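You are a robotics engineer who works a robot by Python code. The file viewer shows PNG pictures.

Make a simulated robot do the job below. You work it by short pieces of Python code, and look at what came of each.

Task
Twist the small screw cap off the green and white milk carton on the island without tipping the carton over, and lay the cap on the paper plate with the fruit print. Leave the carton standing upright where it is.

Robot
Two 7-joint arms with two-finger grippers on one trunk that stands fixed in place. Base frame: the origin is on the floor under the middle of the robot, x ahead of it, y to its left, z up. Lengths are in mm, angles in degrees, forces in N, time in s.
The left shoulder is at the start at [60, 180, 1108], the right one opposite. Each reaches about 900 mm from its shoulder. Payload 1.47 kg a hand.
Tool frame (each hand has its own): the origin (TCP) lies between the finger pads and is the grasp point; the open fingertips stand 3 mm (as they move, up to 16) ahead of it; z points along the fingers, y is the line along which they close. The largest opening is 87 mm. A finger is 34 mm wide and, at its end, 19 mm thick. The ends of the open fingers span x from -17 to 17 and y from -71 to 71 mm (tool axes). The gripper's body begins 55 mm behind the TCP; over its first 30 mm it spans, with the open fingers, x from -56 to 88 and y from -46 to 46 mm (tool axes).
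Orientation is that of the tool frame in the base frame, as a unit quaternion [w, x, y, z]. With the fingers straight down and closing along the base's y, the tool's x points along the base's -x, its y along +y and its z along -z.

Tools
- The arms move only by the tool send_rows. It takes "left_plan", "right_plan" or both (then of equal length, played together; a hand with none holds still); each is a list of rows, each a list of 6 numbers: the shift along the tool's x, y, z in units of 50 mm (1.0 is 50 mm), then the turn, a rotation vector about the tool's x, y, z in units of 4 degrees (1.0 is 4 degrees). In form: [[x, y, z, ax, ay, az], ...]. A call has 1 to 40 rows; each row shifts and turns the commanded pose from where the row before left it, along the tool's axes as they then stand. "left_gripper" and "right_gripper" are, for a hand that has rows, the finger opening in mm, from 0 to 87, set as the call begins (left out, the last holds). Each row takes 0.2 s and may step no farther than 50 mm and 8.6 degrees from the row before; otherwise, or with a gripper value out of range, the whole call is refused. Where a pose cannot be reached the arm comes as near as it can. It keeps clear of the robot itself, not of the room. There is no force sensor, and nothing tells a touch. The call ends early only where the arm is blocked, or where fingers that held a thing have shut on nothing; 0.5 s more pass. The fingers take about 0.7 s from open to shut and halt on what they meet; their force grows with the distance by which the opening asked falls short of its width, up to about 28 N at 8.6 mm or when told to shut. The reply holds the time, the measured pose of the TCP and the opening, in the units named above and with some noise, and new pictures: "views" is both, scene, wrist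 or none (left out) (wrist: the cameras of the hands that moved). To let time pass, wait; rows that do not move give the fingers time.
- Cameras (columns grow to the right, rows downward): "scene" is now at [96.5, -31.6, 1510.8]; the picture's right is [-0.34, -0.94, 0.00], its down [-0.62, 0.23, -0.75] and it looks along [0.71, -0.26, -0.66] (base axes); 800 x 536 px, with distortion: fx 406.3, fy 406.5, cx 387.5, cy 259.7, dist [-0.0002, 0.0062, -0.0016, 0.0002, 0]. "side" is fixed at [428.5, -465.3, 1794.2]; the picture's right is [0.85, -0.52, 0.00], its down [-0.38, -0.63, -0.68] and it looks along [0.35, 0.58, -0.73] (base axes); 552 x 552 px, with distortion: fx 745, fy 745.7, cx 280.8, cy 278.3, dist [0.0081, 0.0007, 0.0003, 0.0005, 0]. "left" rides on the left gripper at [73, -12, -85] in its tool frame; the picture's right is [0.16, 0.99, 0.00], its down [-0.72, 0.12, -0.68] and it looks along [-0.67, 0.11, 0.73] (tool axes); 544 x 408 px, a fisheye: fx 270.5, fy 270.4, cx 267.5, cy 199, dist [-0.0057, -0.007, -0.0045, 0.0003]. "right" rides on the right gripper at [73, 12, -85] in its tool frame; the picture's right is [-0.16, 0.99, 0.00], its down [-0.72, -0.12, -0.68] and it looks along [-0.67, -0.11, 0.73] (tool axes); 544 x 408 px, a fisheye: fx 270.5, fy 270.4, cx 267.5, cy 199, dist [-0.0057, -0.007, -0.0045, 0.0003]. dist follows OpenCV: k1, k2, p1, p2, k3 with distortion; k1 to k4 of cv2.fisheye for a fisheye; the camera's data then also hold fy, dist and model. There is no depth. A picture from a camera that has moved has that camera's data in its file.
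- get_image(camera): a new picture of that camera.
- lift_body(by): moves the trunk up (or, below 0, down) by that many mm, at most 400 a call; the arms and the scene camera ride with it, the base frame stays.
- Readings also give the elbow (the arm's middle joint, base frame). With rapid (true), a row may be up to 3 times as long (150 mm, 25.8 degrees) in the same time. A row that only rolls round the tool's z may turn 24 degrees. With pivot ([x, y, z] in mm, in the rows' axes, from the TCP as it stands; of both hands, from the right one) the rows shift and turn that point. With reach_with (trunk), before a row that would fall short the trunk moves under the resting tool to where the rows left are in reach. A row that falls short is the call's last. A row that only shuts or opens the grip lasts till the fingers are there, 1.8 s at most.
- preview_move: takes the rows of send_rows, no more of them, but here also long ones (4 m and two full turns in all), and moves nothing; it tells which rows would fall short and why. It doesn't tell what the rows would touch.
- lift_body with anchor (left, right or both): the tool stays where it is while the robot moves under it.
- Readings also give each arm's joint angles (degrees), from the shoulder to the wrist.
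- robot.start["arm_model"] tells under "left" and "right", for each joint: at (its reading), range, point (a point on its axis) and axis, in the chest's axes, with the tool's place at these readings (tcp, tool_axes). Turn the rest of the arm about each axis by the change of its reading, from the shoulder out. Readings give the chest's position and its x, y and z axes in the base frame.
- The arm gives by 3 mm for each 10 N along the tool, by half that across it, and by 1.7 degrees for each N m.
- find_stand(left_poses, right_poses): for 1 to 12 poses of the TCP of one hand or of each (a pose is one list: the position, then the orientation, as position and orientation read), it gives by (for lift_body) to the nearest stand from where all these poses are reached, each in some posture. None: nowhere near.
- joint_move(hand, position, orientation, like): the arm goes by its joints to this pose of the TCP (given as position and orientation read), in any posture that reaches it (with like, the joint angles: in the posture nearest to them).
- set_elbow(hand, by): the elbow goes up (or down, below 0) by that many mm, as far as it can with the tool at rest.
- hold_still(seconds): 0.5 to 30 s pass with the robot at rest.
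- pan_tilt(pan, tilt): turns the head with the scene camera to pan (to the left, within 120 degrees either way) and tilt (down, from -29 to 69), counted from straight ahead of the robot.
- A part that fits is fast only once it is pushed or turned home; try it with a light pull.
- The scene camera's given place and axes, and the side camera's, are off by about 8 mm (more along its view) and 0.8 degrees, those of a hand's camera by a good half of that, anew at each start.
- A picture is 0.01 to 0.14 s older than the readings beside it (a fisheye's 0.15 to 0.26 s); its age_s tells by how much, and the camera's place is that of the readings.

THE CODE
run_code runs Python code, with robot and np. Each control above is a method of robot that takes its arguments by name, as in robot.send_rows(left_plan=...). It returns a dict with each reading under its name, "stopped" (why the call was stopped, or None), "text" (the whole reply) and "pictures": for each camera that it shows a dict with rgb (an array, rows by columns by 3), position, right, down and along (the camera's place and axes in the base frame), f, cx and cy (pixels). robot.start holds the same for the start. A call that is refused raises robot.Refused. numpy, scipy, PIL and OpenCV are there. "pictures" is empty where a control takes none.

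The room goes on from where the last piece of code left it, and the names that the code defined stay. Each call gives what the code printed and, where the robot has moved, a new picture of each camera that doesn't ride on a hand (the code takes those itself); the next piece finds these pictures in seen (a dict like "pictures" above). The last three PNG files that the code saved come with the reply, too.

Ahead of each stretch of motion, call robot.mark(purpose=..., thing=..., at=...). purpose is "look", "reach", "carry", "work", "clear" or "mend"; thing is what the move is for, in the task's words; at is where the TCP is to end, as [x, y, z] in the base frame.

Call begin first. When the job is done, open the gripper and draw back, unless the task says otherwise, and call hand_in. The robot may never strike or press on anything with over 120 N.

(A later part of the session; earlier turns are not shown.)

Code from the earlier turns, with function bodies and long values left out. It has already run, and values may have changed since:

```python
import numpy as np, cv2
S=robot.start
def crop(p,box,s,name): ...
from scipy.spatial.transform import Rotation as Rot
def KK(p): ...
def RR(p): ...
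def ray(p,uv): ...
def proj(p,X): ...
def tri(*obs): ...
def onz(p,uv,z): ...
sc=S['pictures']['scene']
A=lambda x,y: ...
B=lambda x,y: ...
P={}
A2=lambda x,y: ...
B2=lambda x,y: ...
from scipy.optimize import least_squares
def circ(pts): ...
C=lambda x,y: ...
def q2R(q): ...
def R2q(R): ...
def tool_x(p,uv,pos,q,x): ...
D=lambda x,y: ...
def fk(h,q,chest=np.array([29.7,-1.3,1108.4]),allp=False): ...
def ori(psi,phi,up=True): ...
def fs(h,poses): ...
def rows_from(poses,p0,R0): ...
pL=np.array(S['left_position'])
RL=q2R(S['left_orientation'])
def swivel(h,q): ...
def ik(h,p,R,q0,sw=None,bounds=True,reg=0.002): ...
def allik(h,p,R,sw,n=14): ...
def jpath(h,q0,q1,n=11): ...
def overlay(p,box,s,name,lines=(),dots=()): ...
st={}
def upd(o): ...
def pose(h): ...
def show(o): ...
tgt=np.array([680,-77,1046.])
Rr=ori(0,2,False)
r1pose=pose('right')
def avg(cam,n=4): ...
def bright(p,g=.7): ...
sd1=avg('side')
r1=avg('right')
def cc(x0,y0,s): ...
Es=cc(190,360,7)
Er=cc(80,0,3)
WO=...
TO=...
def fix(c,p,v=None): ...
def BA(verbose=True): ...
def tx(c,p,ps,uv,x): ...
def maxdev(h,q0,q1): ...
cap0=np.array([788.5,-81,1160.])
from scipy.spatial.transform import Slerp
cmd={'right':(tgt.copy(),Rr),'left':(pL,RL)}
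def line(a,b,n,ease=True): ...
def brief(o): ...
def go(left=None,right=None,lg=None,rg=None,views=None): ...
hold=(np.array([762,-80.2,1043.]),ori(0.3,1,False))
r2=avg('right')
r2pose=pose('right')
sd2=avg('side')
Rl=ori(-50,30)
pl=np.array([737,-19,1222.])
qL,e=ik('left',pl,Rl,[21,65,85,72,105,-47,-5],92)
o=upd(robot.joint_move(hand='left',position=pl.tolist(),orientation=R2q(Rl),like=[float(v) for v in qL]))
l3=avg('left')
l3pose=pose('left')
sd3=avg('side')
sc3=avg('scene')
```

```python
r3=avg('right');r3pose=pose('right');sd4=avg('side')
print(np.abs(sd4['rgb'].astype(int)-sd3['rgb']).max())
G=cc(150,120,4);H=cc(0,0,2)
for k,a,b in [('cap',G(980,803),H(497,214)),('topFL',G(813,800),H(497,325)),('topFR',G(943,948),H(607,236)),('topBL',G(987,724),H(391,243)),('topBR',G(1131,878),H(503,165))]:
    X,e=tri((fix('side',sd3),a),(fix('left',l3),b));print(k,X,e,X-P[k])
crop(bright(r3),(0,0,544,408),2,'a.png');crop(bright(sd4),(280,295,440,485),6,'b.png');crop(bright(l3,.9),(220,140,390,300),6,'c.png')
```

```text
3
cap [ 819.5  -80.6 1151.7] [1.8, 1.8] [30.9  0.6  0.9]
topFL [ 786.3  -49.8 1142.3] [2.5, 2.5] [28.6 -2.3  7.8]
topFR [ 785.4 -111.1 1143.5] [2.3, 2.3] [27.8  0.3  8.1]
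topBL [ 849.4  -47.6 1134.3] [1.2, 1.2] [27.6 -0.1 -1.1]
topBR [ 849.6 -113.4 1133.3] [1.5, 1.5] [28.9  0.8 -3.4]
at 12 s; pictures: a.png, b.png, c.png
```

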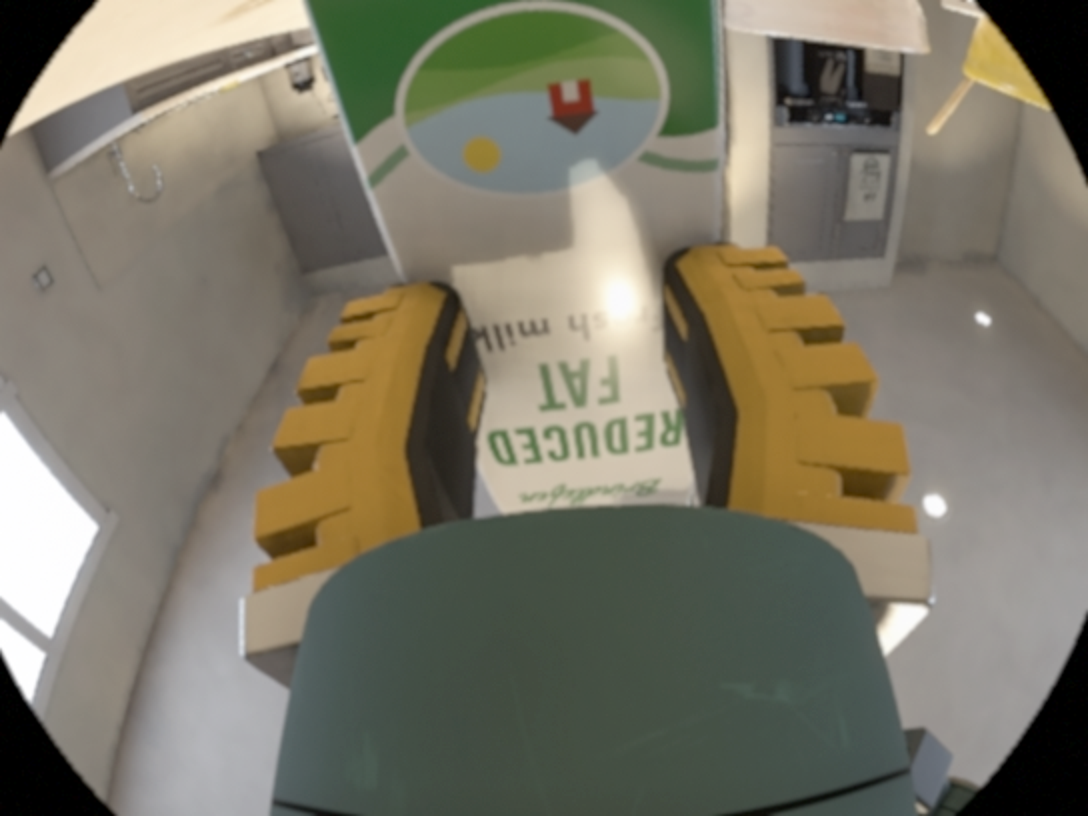

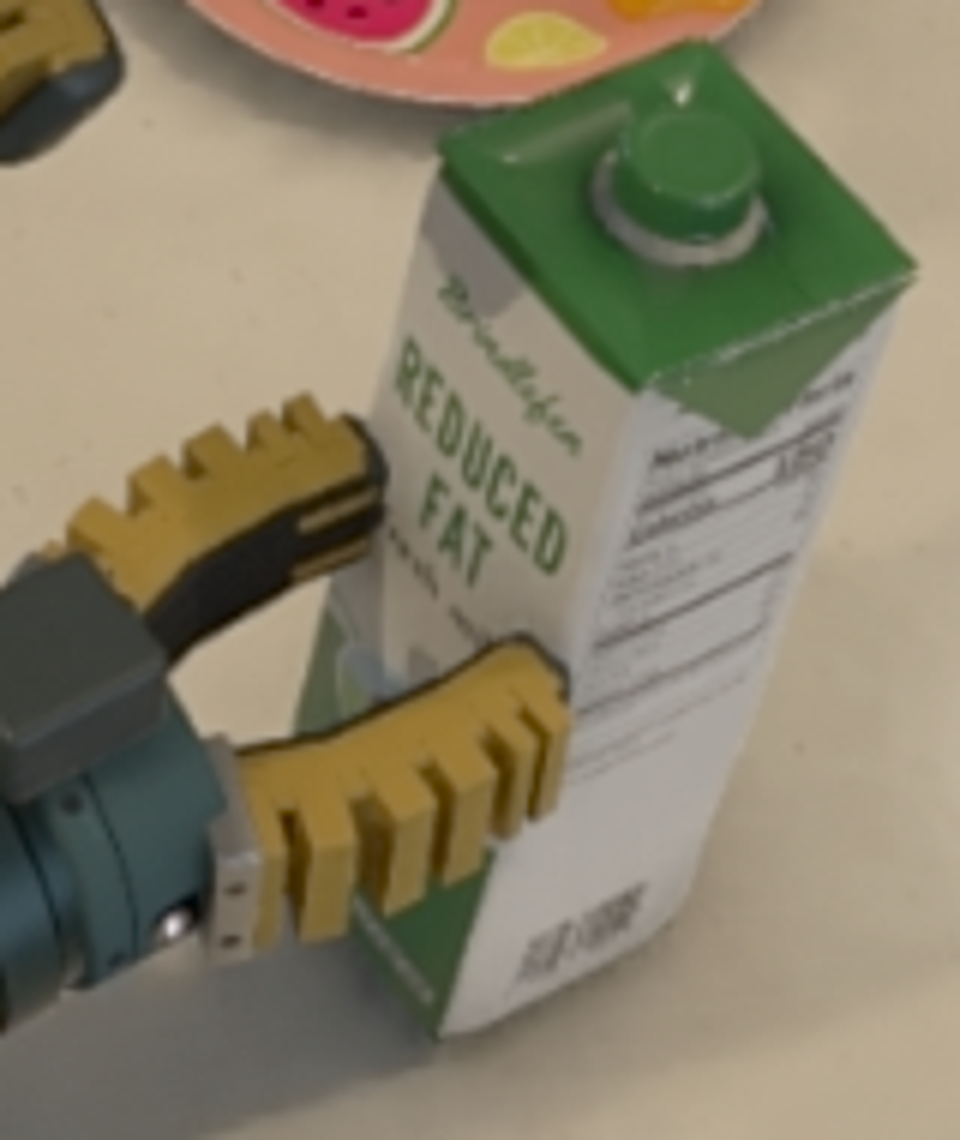

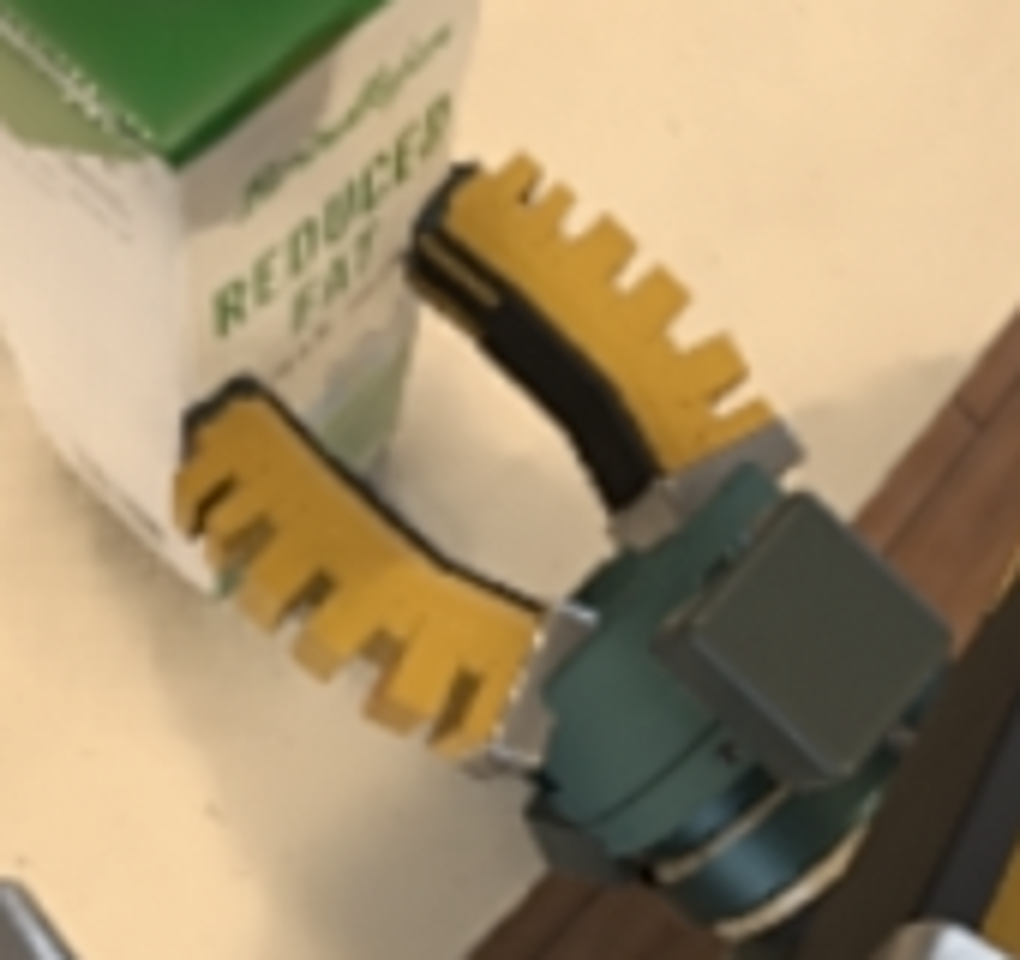

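```python
print('free, 41.7')
for q in [(730,505),(738,405),(706,325),(676,265),(690,250),(418,525),(407,445),(430,360),(450,298),(440,285)]: print(q,tx('right',r3,r3pose,H(*q),15.5))
print('top edge from left cam')
J=cc(220,140,6)
for q in [(545,608),(445,560),(340,460),(255,378),(655,475),(605,385),(510,292),(430,222)]: print(q,tx('left',l3,r3pose,J(*q),-14.5))
print('gripping, 49')
for q in [(731,505),(744,415),(738,335),(733,290),(745,248),(416,525),(399,440),(400,365),(398,330),(378,296)]: print(q,tx('right',r2,r2pose,H(*q),15.5))
K6=cc(280,295,6)
for q in [(240,748),(335,730),(435,693),(555,683),(145,612),(192,563),(275,500)]: print(q,tx('side',sd2,r2pose,K6(*q),-14.5))
for q in [(240,748),(335,730),(440,678),(515,637),(145,612),(192,563),(290,510),(370,470)]: print(q,tx('side',sd4,r3pose,K6(*q),-14.5))
print('sun',tri((fix('right',r1),Er(495,103)),(fix('right',r2),H(466,136))))
```

```text
free, 41.7
(730, 505) [ 15.5  17.8 -51.5]
(738, 405) [ 15.5  22.8 -35.9]
(706, 325) [ 15.5  22.6 -17.5]
(676, 265) [15.5 21.8  2.3]
(690, 250) [15.5 25.8  7.6]
(418, 525) [ 15.5 -19.  -50.1]
(407, 445) [ 15.5 -22.7 -36.4]
(430, 360) [ 15.5 -22.2 -17.8]
(450, 298) [ 15.5 -21.3   0.8]
(440, 285) [ 15.5 -24.2   6.6]
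top edge from left cam
(545, 608) [-14.5  15.  -50.5]
(445, 560) [-14.5  21.  -32.6]
(340, 460) [-14.5  21.   -8. ]
(255, 378) [-14.5  20.9  12.3]
(655, 475) [-14.5 -16.5 -49.1]
(605, 385) [-14.5 -22.5 -31.8]
(510, 292) [-14.5 -23.2  -8.1]
(430, 222) [-14.5 -22.7  11.1]
gripping, 49
(731, 505) [ 15.5  17.8 -51.7]
(744, 415) [ 15.5  23.  -38. ]
(738, 335) [ 15.5  27.  -21. ]
(733, 290) [15.5 29.9 -8.3]
(745, 248) [15.5 37.   6.5]
(416, 525) [ 15.5 -19.3 -50.1]
(399, 440) [ 15.5 -24.2 -35.3]
(400, 365) [ 15.5 -27.5 -18. ]
(398, 330) [ 15.5 -30.1  -7.3]
(378, 296) [ 15.5 -37.7   6.7]
(240, 748) [-14.5 -17.6 -50.5]
(335, 730) [-14.5 -23.6 -32.8]
(435, 693) [-14.5 -26.7 -11.6]
(555, 683) [-14.5 -36.8   9.5]
(145, 612) [-14.5  17.6 -49.1]
(192, 563) [-14.5  22.5 -35. ]
(275, 500) [-14.5  26.5 -12.5]
(240, 748) [-14.5 -17.6 -51. ]
(335, 730) [-14.5 -23.7 -33.3]
(440, 678) [-14.5 -24.6  -9.3]
(515, 637) [-14.5 -24.5   8.7]
(145, 612) [-14.5  17.5 -49.6]
(192, 563) [-14.5  22.3 -35.4]
(290, 510) [-14.5  22.8 -11.8]
(370, 470) [-14.5  22.6   7.5]
sun (array([744. , -88.5, 994.6]), [0.4, 0.4])
at 12 s; pictures: none, as the robot has not moved
```

```python
cmd['right']=pose('right');cmd['left']=pose('left')
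back=(np.array([738,-80.2,1040.]),ori(0.3,1,False))
lw=(np.array([764,-34,1200.]),ori(-62,30))
robot.mark(purpose='mend',thing='green and white milk carton',at=back[0].tolist())
o=go(right=line(cmd['right'],back,12),left=line(cmd['left'],lw,12),lg=58)
l5=avg('left');l5pose=pose('left');sd5=avg('side');sc5=avg('scene');r5=avg('right');r5pose=pose('right')
crop(bright(l5,.9),(0,0,544,408),2,'a.png');crop(bright(sd5),(230,200,440,490),4,'b.png');crop(bright(r5),(0,0,544,408),2,'c.png')
```

```text
t 14.3 stopped None chest [29.8, 0.2, 1108.6]
  left [ 763.8  -33.1 1199.7] err [-0.2  0.9 -0.3] [ 0.  -0.4  0.1] grip 59.3 q [15.2, 69.5, 79.0, 55.0, 125.5, -51.7, -32.8]
  right [ 738.6  -80.8 1039.3] err [ 0.6 -0.6 -0.7] [ 0.1  0.1 -0.1] grip 41.2 q [37.5, 84.3, 69.8, 101.8, -7.5, -64.6, -87.3]
left joints allow a turn about the tool's z of [140.0, -220.0]
right joints allow a turn about the tool's z of [300.0, -260.0]
at 14 s; pictures: scene, side, a.png, b.png, c.png
```

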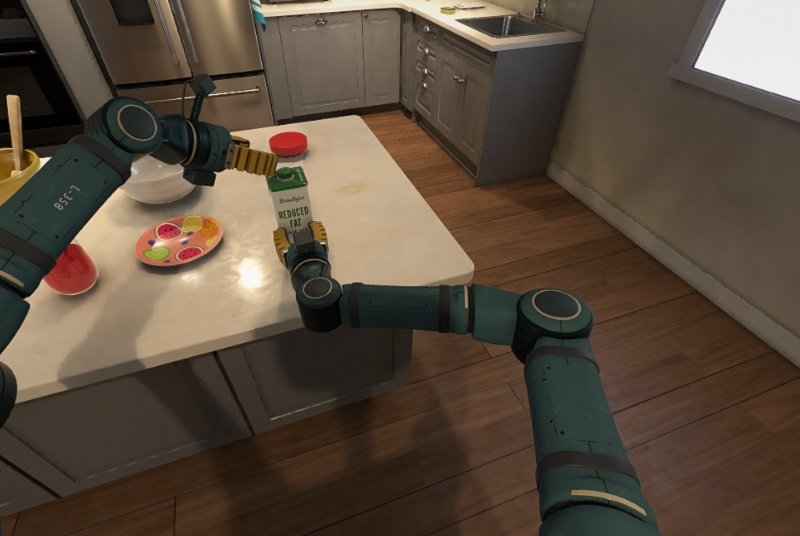

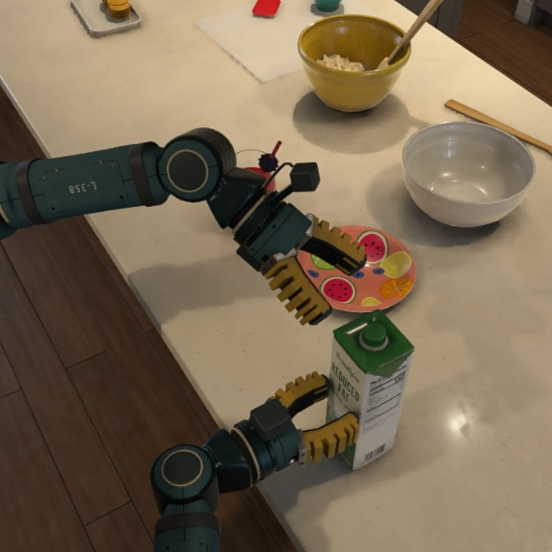

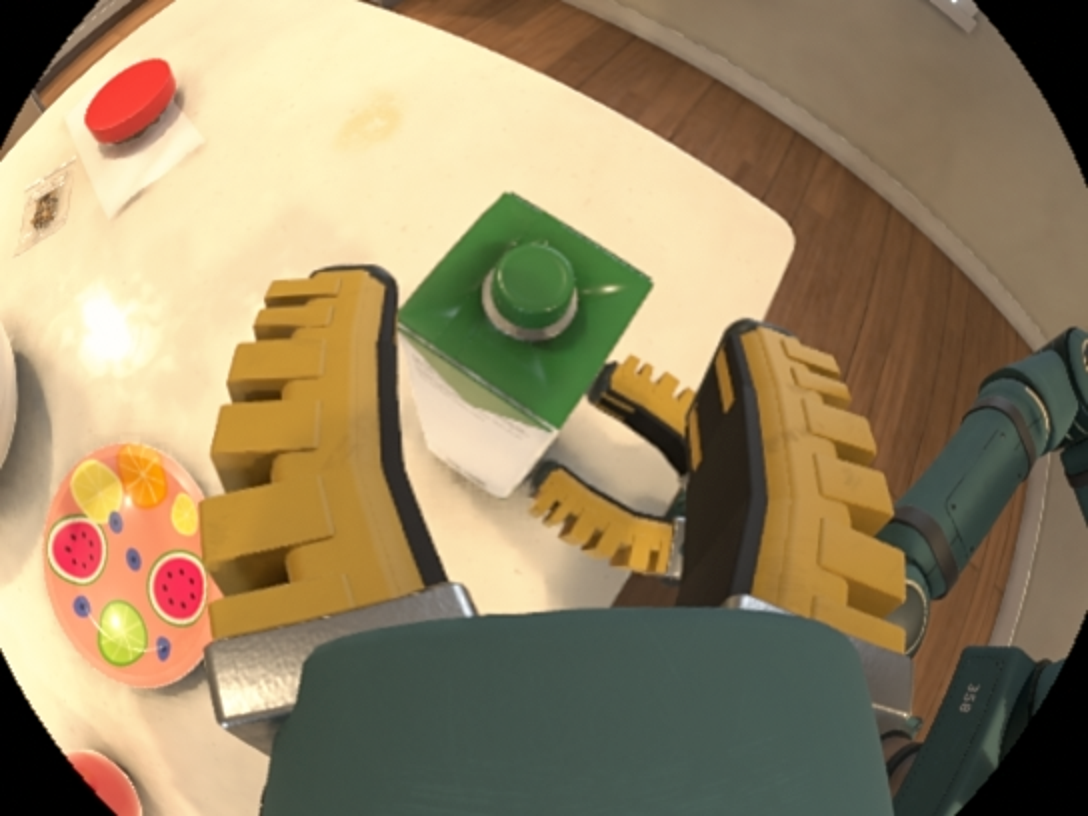

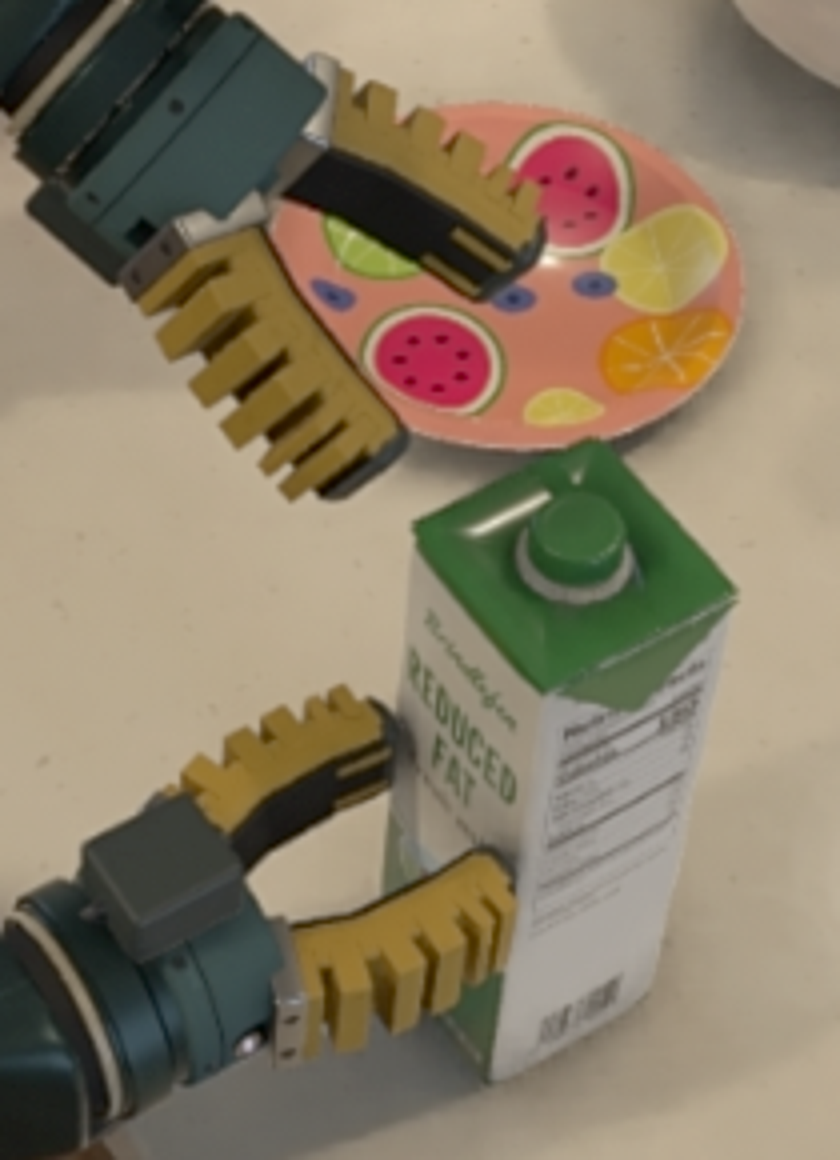

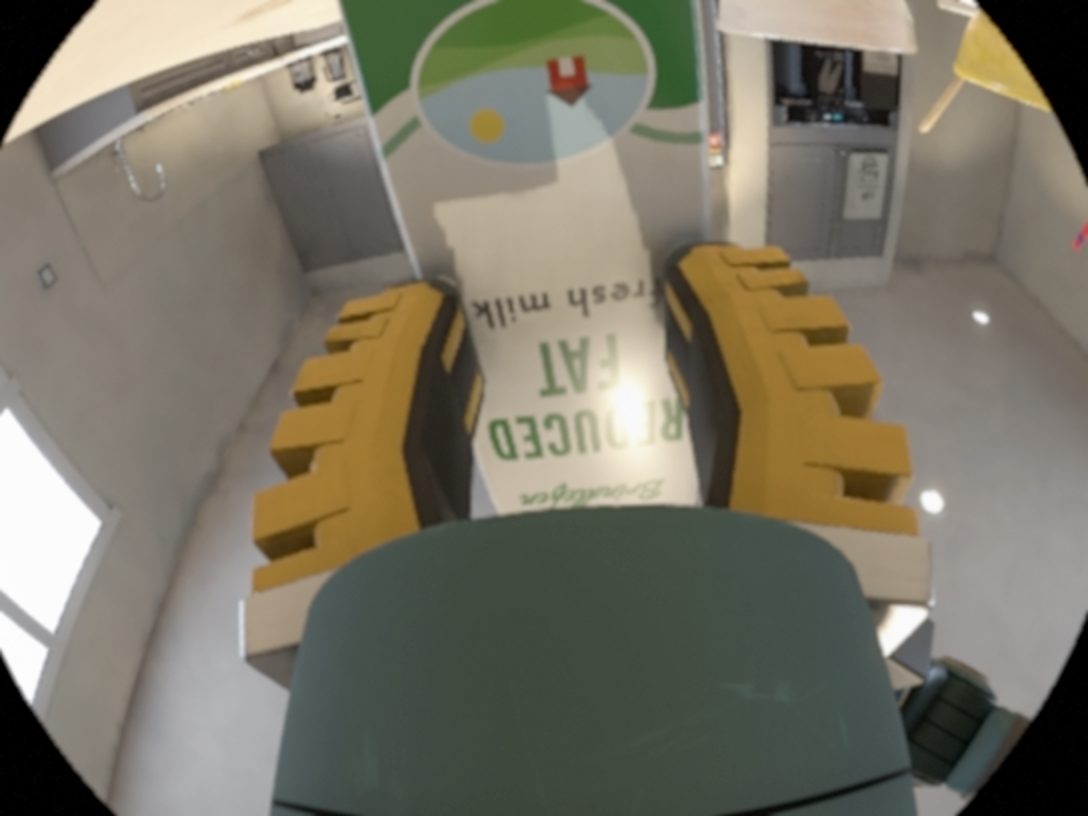

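```python
M4=cc(230,200,4)
print('shift in side',np.array(M4(415,525))-B(197,222),np.array(M4(738,595))-B(686,320),np.array(M4(490,1083))-B(315,1060))
WO+=[('left',l5,'bb_mid',H(134,560),.5),('left',l5,'bb_r',H(116,522),.5),('left',l5,'bb_far',H(82,606),.5),('left',l5,'bb_near',H(163,649),.5),('left',l3,'bb_far',H(106,502),.5)]
for k,a,b in [('cap',M4(578,527),H(534,278)),('topFL',M4(415,525),H(558,428)),('topFR',M4(546,683),H(652,282)),('topBL',M4(594,437),H(396,319)),('topBR',M4(738,595),H(509,191))]:
    WO+=[('side',sd5,k+'5',a,.6),('left',l5,k+'5',b,.8)]
for k,a,b in [('cap',G(980,803),H(497,214)),('topFL',G(813,800),H(497,325)),('topFR',G(943,948),H(607,236)),('topBL',G(987,724),H(391,243)),('topBR',G(1131,878),H(503,165))]:
    WO+=[('side',sd3,k+'3',a,.6),('left',l3,k+'3',b,.8)]
WO+=[('right',r5,'sun',H(487,126),1.),('right',r5,'barn',H(567,77),1.5),('scene',sc,'cap5',A(316,143),.7)]
TO+=[('side',sd3,l3pose,'tip',1,1,G(590,733),.7),('side',sd3,l3pose,'tip',1,-1,G(722,398),.7)]
BA()
for q in [(448,582),(403,460),(397,370),(398,285),(375,265),(750,598),(764,480),(752,400),(738,332),(748,319)]: print(q,tx('left',l5,l5pose,H(*q),15.5))
for q in [(262,228),(298,298),(358,372),(403,422),(330,148),(390,175),(465,222),(512,255)]: print(q,tx('side',sd5,l5pose,M4(*q),15))
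crop(bright(l5,.9),(190,85,335,225),7,'a.png');crop(bright(sd5),(325,305,420,385),11,'b.png')
```

```text
shift in side [ 1.  -0.7] [0.2 0.5] [ 0.  -0.9]
scene [-0.02, -3.98, 5.48, -0.18, 0.38, -0.1]
side [0.62, -1.94, -0.04, 0.07, -0.52, -0.4]
left [-5.0, -3.15, 9.62, 0.32, 0.01, -0.3]
right [-5.3, 6.09, 5.42, 0.11, 0.4, 0.15]
barn [757.  -73.6 988.7] [0.8 0.4 0.6]
bb_far [990.7 235.6 921.2] [2.  1.3 2.4]
bb_mid [968.8 164.1 919.1] [2.  1.4 2.6]
bb_near [907.2 201.2 922. ] [1.5 1.1 2. ]
bb_r [1001.8  153.1  918.5] [2.2 1.4 2.7]
botFL [758.4 -49.3 916.4] [1.1 0.7 1.6]
botFR [ 759.3 -113.   915.9] [1.3 0.8 2. ]
cap [ 790.5  -81.7 1151. ] [1.1 0.8 1.2]
cap3 [ 820.8  -80.9 1150.9] [0.8 0.7 1.2]
cap5 [ 791.9  -80.4 1149. ] [0.6 0.6 0.9]
greenFL [ 758.   -49.4 1130.5] [0.7 0.5 0.7]
greenFR [ 758.8 -112.6 1130.9] [0.7 0.5 0.7]
lemon [1030.3  146.3  918.9] [2.6 1.7 2.9]
lime [946.9 222.7 917.5] [2.3 1.7 2.7]
orange [1000.2  105.5  922. ] [2.3 1.4 2.7]
sun [756.9 -90.4 995.7] [0.9 0.4 0.5]
topBL [ 823.9  -48.  1135.7] [1.2 0.9 1.4]
topBL3 [ 851.1  -47.7 1133.2] [0.9 0.7 1.3]
topBL5 [ 823.2  -48.3 1135.8] [0.7 0.6 1.2]
topBR [ 822.7 -114.9 1136.8] [1.2 0.8 1.4]
topBR3 [ 851.1 -113.8 1131.9] [0.9 0.7 1.2]
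topBR5 [ 822.9 -114.7 1134.6] [0.7 0.7 1. ]
topFL [ 759.5  -47.8 1134.7] [1.1 0.9 1.3]
topFL3 [ 787.7  -49.9 1141.8] [0.9 0.7 1.4]
topFL5 [ 760.3  -47.5 1135.8] [0.6 0.6 1.1]
topFR [ 759.2 -111.9 1135.4] [1.3 1.1 1.7]
topFR3 [ 786.4 -111.3 1142.5] [0.9 0.8 1.2]
topFR5 [ 759.6 -111.6 1136.2] [0.6 0.6 0.9]
base [ 18.1  38.4 -65. ] [0.5 0.3 0.8]
boxb [ 54.1  14.5 -99.4] [1.2 0.5 1.1]
boxf [ 54.8  14.3 -66.8] [1.2 0.6 1.1]
tip [14.5 60.4  0.2] [0.6 0.3 0.8]
rms 1.0502170429446238
big scene topFR 3.4
(448, 582) [ 15.5 -16.8 -47.4]
(403, 460) [ 15.5 -24.1 -31.1]
(397, 370) [ 15.5 -27.9 -14.3]
(398, 285) [ 15.5 -32.3   8.9]
(375, 265) [ 15.5 -38.2  15.4]
(750, 598) [ 15.5  18.9 -48.2]
(764, 480) [ 15.5  26.5 -29.1]
(752, 400) [ 15.5  30.  -11.6]
(738, 332) [15.5 33.7  8.6]
(748, 319) [15.5 38.  14.3]
(262, 228) [ 15.   16.3 -50.2]
(298, 298) [ 15.   25.8 -31.5]
(358, 372) [15.  31.1 -7.3]
(403, 422) [15.  33.7 10. ]
(330, 148) [ 15.  -19.4 -49.1]
(390, 175) [ 15.  -26.2 -31.7]
(465, 222) [ 15.  -31.3  -7.5]
(512, 255) [ 15.  -33.6   8.3]
at 14 s; pictures: a.png, b.png
```

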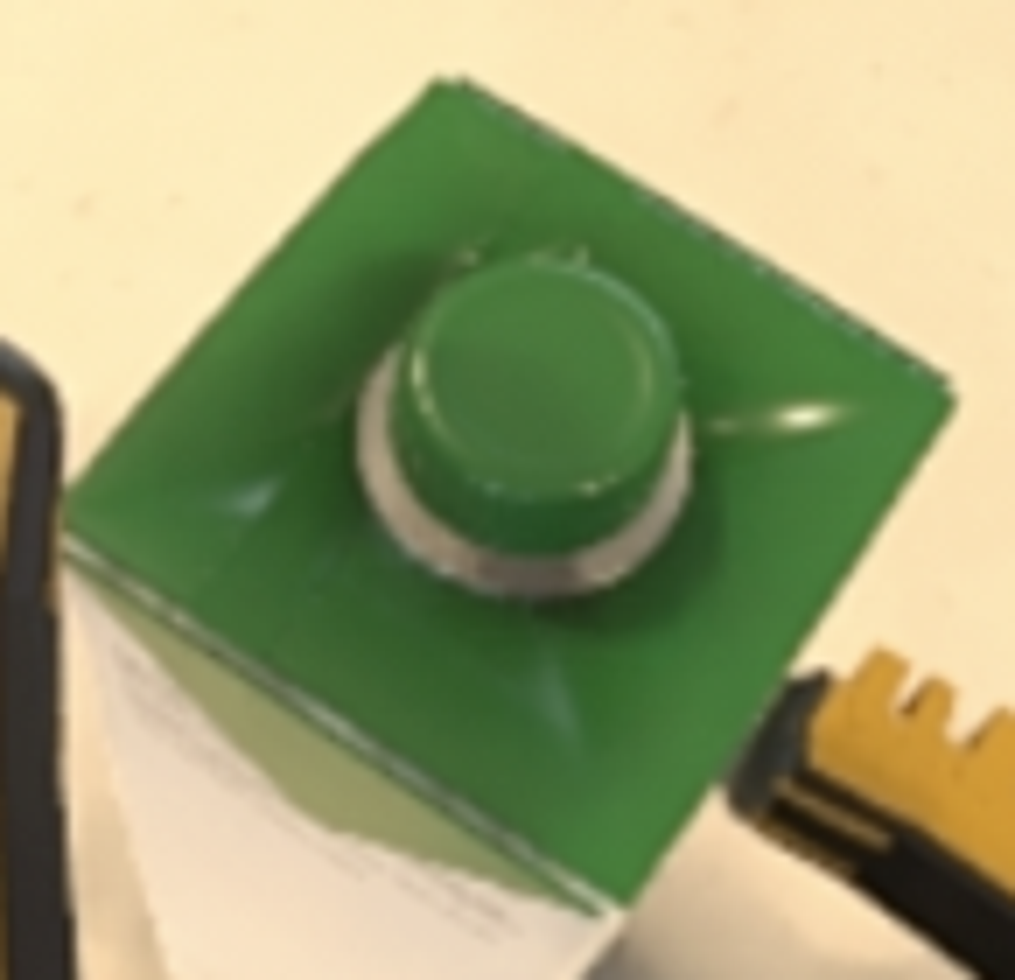

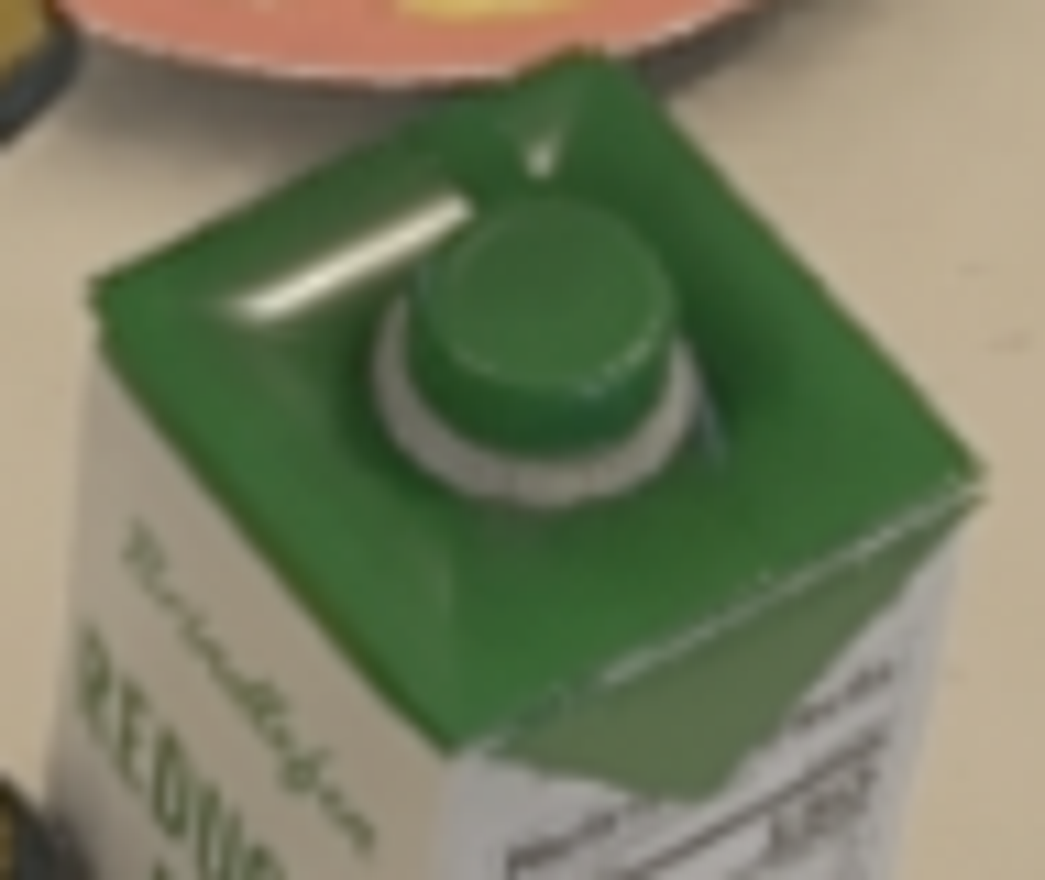

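```python
hold=(np.array([771,-80.6,1040.]),ori(0,0,False))
robot.mark(purpose='mend',thing='green and white milk carton',at=hold[0].tolist())
o=go(right=[cmd['right']]*3+line(cmd['right'],hold,5),rg=80)
o=go(right=[hold],rg=58)
r6=avg('right');r6pose=pose('right');sd6=avg('side');l6=avg('left')
crop(bright(r6),(0,0,544,408),2,'a.png');crop(bright(sd6),(280,295,440,485),6,'b.png');crop(bright(l6,.9),(180,80,400,300),5,'c.png')
def shift(p,q,box):
    x0,y0,x1,y1=box;a=cv2.cvtColor(p['rgb'],cv2.COLOR_RGB2GRAY).astype(np.float32);b=cv2.cvtColor(q['rgb'],cv2.COLOR_RGB2GRAY).astype(np.float32)
    m=14;t=cv2.resize(a[y0:y1,x0:x1],None,fx=8,fy=8,interpolation=cv2.INTER_CUBIC);s=cv2.resize(b[y0-m:y1+m,x0-m:x1+m],None,fx=8,fy=8,interpolation=cv2.INTER_CUBIC)
    _,v,_,loc=cv2.minMaxLoc(cv2.matchTemplate(s,t,cv2.TM_CCOEFF_NORMED));return (loc[0]/8-m,loc[1]/8-m,round(v,2))
print('top',shift(sd5,sd6,(385,340,420,385)),'base',shift(sd5,sd6,(358,442,398,472)))
```

```text
t 16.7 stopped None chest [29.7, 0.1, 1109.0]
  left [ 763.6  -33.2 1199.6] err [-0.4  0.8 -0.4] [ 0.  -0.4  0.1] grip 59.3 q [15.2, 69.5, 78.9, 55.1, 125.5, -51.6, -32.7]
  right [ 771.3  -81.2 1039.2] err [ 0.3 -0.6 -0.8] [-0.2  0.   0.1] grip 80.7 q [34.8, 85.4, 69.9, 94.0, -8.9, -59.9, -86.7]
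right joints allow a turn about the tool's z of [300.0, -260.0]
t 17.7 stopped None chest [29.7, 0.1, 1109.0]
  left [ 763.7  -33.2 1199.6] err [-0.3  0.8 -0.4] [ 0.  -0.4  0.1] grip 59.3 q [15.2, 69.5, 78.9, 55.1, 125.5, -51.6, -32.7]
  right [ 772.2  -81.4 1038.7] err [ 1.2 -0.8 -1.3] [ 0.1 -0.1  0.2] grip 63.2 q [34.7, 85.6, 70.0, 93.9, -9.2, -59.8, -86.3]
right joints allow a turn about the tool's z of [300.0, -260.0]
top (-0.125, -0.125, 1.0) base (-0.75, 0.75, 0.86)
at 18 s; pictures: scene, side, a.png, b.png, c.png
```

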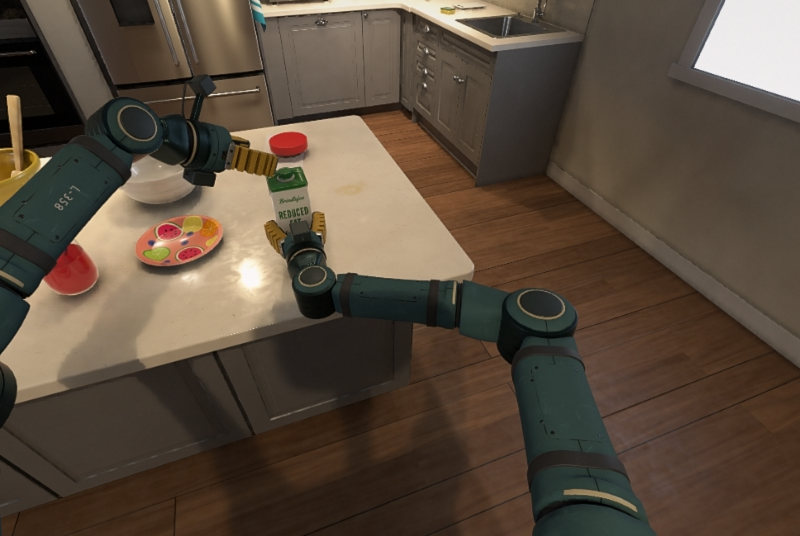

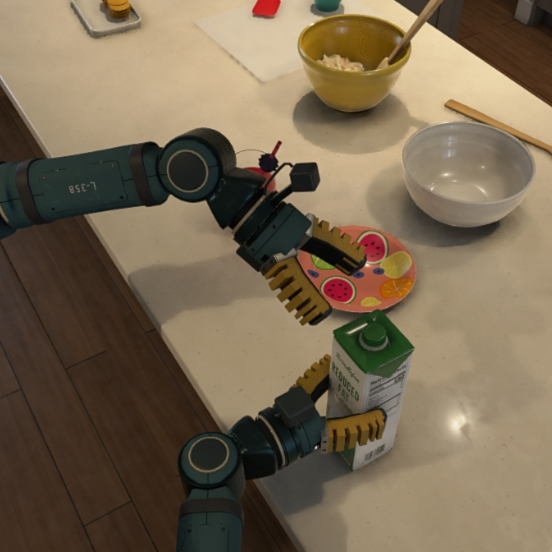

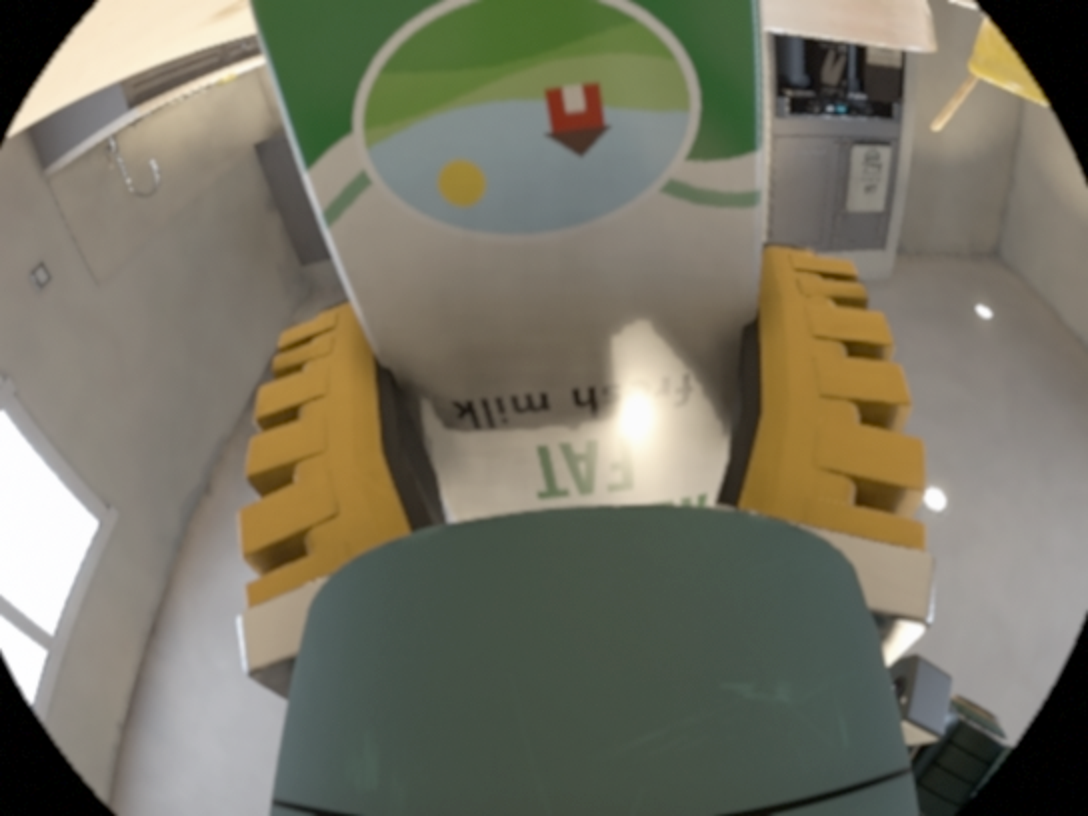

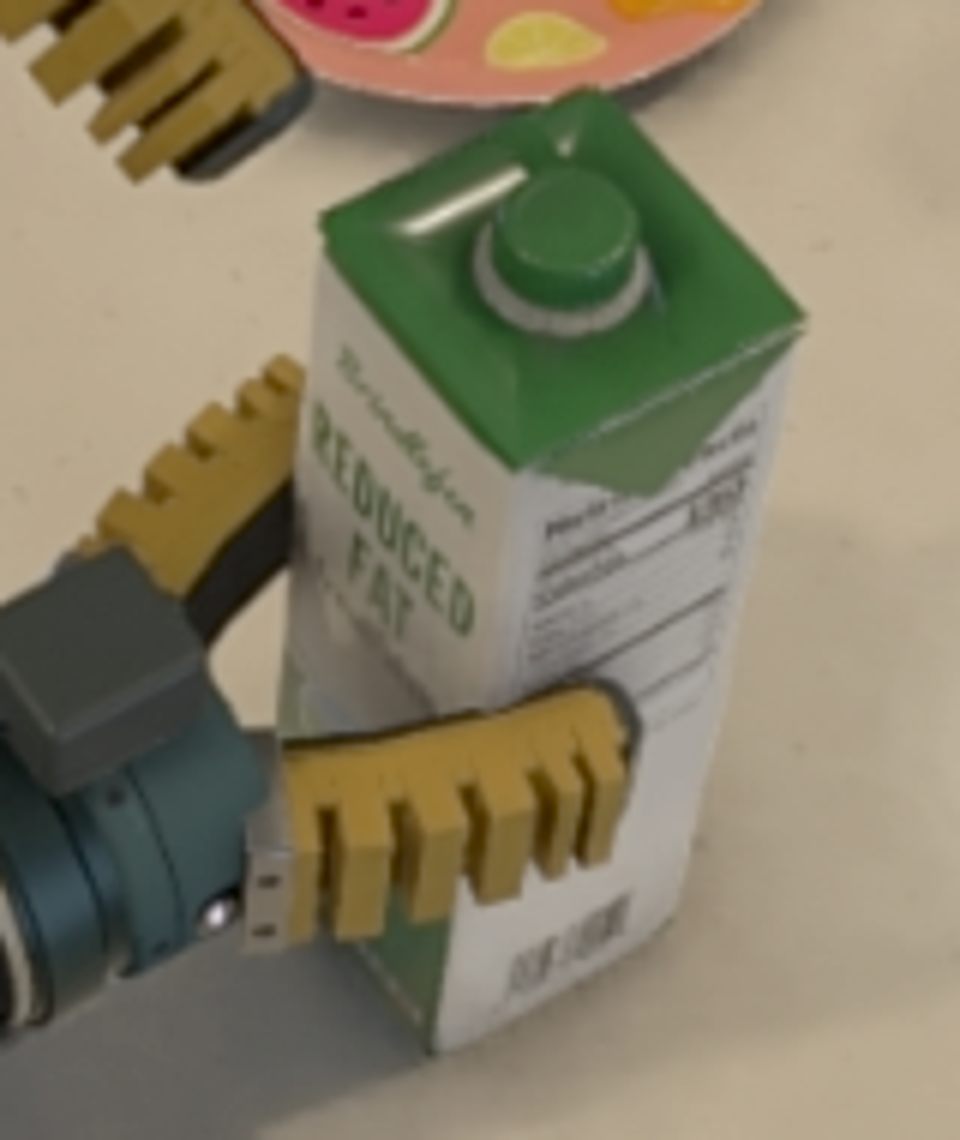

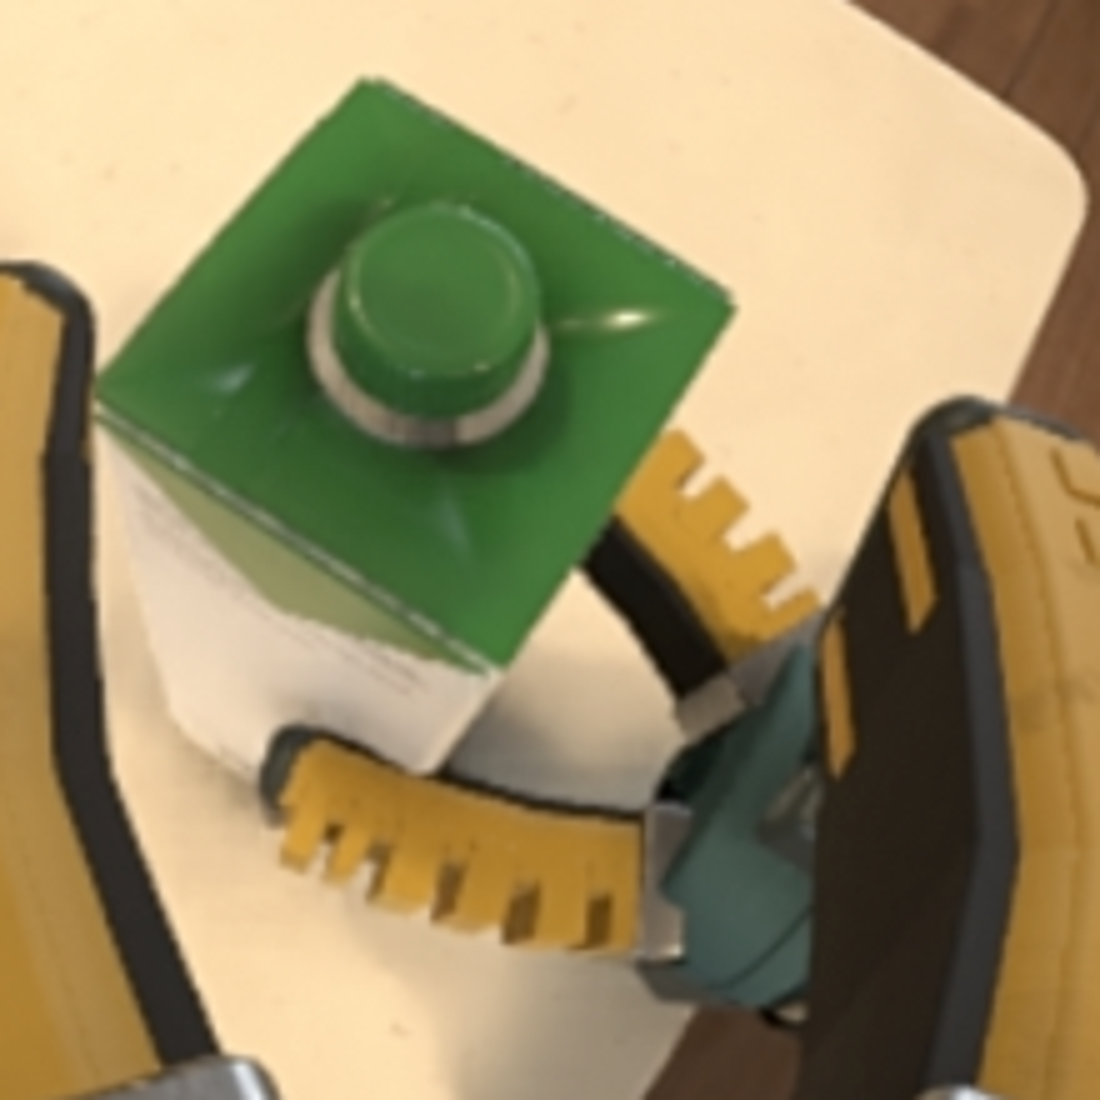

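```python
La=cc(190,85,7);Sa=cc(325,305,11)
CO=[('left',l5,La,{'top':[(545,258),(620,278),(670,340),(677,390),(400,380),(425,305),(480,268)],'bot':[(392,440),(420,505),(470,545),(530,558),(600,545),(650,500),(675,440)],'ring':[(357,430),(385,520),(440,575),(525,597),(610,582),(670,525),(693,450),(385,355)]}),
('side',sd5,Sa,{'top':[(545,195),(630,220),(672,295),(450,225),(420,290)],'bot':[(410,370),(450,430),(540,460),(620,435),(665,380)],'ring':[(372,370),(410,455),(470,493),(540,507),(630,485),(698,400),(400,298)]})]
def f(v):
    e=[]
    for c,p,m,d in CO:
        q=fix(c,p)
        for k,z,rr in(('top',v[2],v[5]-.3),('bot',v[3],v[5]),('ring',v[4],v[6])):
            e+=[np.linalg.norm(onz(q,m(*u),z)[:2]-v[:2])-rr for u in d[k]]
    return e
s=least_squares(f,[791,-81,1150,1139,1136,13,16]);print(s.x,np.std(s.fun))
capc=s.x[:2].copy()
def grasp(psi,z,phi=30,f=3.,c=None):
    c=capc if c is None else c;a=np.radians(psi);return (np.array([c[0]-f*np.cos(a),c[1]-f*np.sin(a),z]),ori(psi,phi))
q=st['left_joint angles']
for psi in (-70,-45,-20,5,30):
    g=grasp(psi,1159);q,e=ik('left',*g,q);ps=fk('left',q,allp=True)[2];print(psi,q,round(e,2),np.linalg.norm(ps[5]-ps[1]),ps[3],ps[5])
poses=[grasp(p,1159) for p in list(range(-70,31,10))+list(range(20,-71,-15))+list(range(-60,31,10))]+[grasp(30,1200),(np.array([860,120,1150]),ori(0,30)),(np.array([922,170,942]),ori(0,30))]
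print(robot.preview_move(left_plan=rows_from(poses,*cmd['left']))['text'])
```

```text
[ 791.8  -80.5 1149.2 1139.1 1135.8   13.2   16.3] 0.38903439996031675
-70 [  1.5  78.2  77.8  28.5 133.1 -62.1 -53. ] 0.0 696.9770990421235 [ 418.6  175.5 1180.2] [ 733.7   78.9 1255.2]
-45 [ 10.2  69.5  68.1  59.7 106.2 -36.8  -2.1] 0.0 644.6191997890679 [ 406.3  243.  1206.4] [ 671.8   39.5 1255.2]
-20 [  3.2  62.8  54.4  67.3  74.2 -40.4  52.4] 0.0 624.3656303860041 [ 394.6  217.9 1250.6] [ 632.4  -22.4 1255.2]
5 [ -7.8  65.3  47.3  60.4  65.1 -60.7  75.7] 0.0 643.0300796049651 [ 394.1  153.8 1255. ] [ 622.8  -95.2 1255.2]
30 [-22.7  76.9  41.   31.3  66.5 -77.8  79.2] 0.0 694.312219829667 [ 383.1   45.1 1215.9] [ 644.9 -165.3 1255.2]
every row is in reach
at 18 s; pictures: scene, side
```

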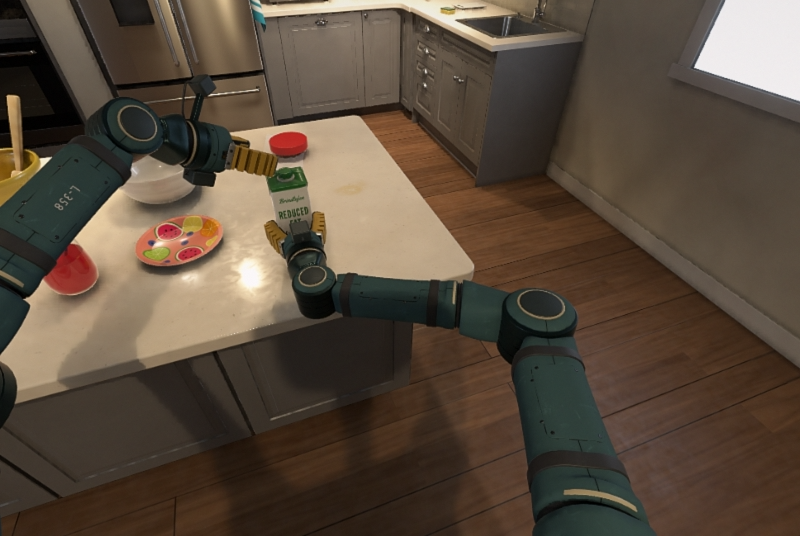

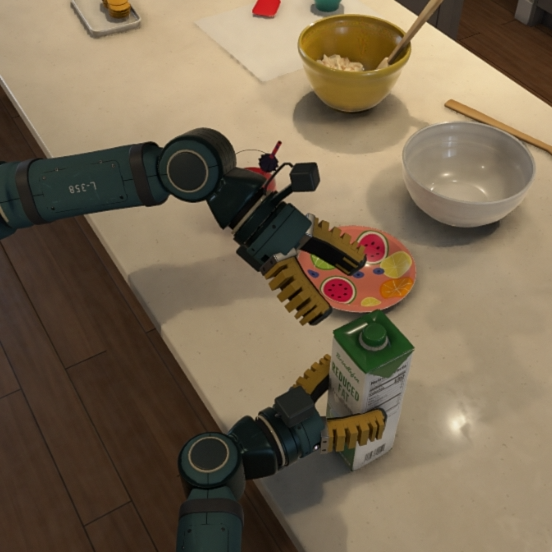

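```python
Fo=-3.
g=grasp(-68,1158.5,f=Fo)
robot.mark(purpose='reach',thing='small screw cap',at=g[0].tolist())
o=go(left=line(cmd['left'],g,8),lg=44)
def look(n=3):
    global lN,sdN,scN,lNpose
    lN=avg('left',n);sdN=avg('side',n);scN=avg('scene',n);lNpose=pose('left')
    crop(bright(lN,.9),(170,90,410,310),4,'a.png');crop(bright(sdN),(270,250,440,485),5,'b.png');crop(bright(scN),(225,125,345,275),7,'c.png')
    print('carton shift px: upper',shift(sd6,sdN,(372,378,412,400)),'base',shift(sd6,sdN,(358,445,398,472)))
look()
print(proj(fix('left',lN),[*capc,1149.2]),(proj(fix('left',lN),[*capc,1149.2])-[170,90]+.5)*4)
```

```text
t 19.8 stopped None chest [29.7, 0.2, 1109.0]
  left [ 792.8  -83.4 1156.9] err [-0.1 -0.2 -1.6] [ 0.1 -0.1 -0. ] grip 45.7 q [2.2, 79.1, 81.1, 31.2, 127.5, -60.0, -49.1]
  right [ 772.3  -81.4 1038.7] err [ 1.3 -0.8 -1.3] [ 0.1 -0.1  0.2] grip 63.6 q [34.7, 85.6, 70.0, 93.9, -9.2, -59.8, -86.2]
left joints allow a turn about the tool's z of [120.0, -230.0]
carton shift px: upper (0.0, 0.0, 1.0) base (0.0, 0.0, 1.0)
[[277.3 208.2]] [[431.  474.7]]
at 20 s; pictures: scene, side, a.png, b.png, c.png
```

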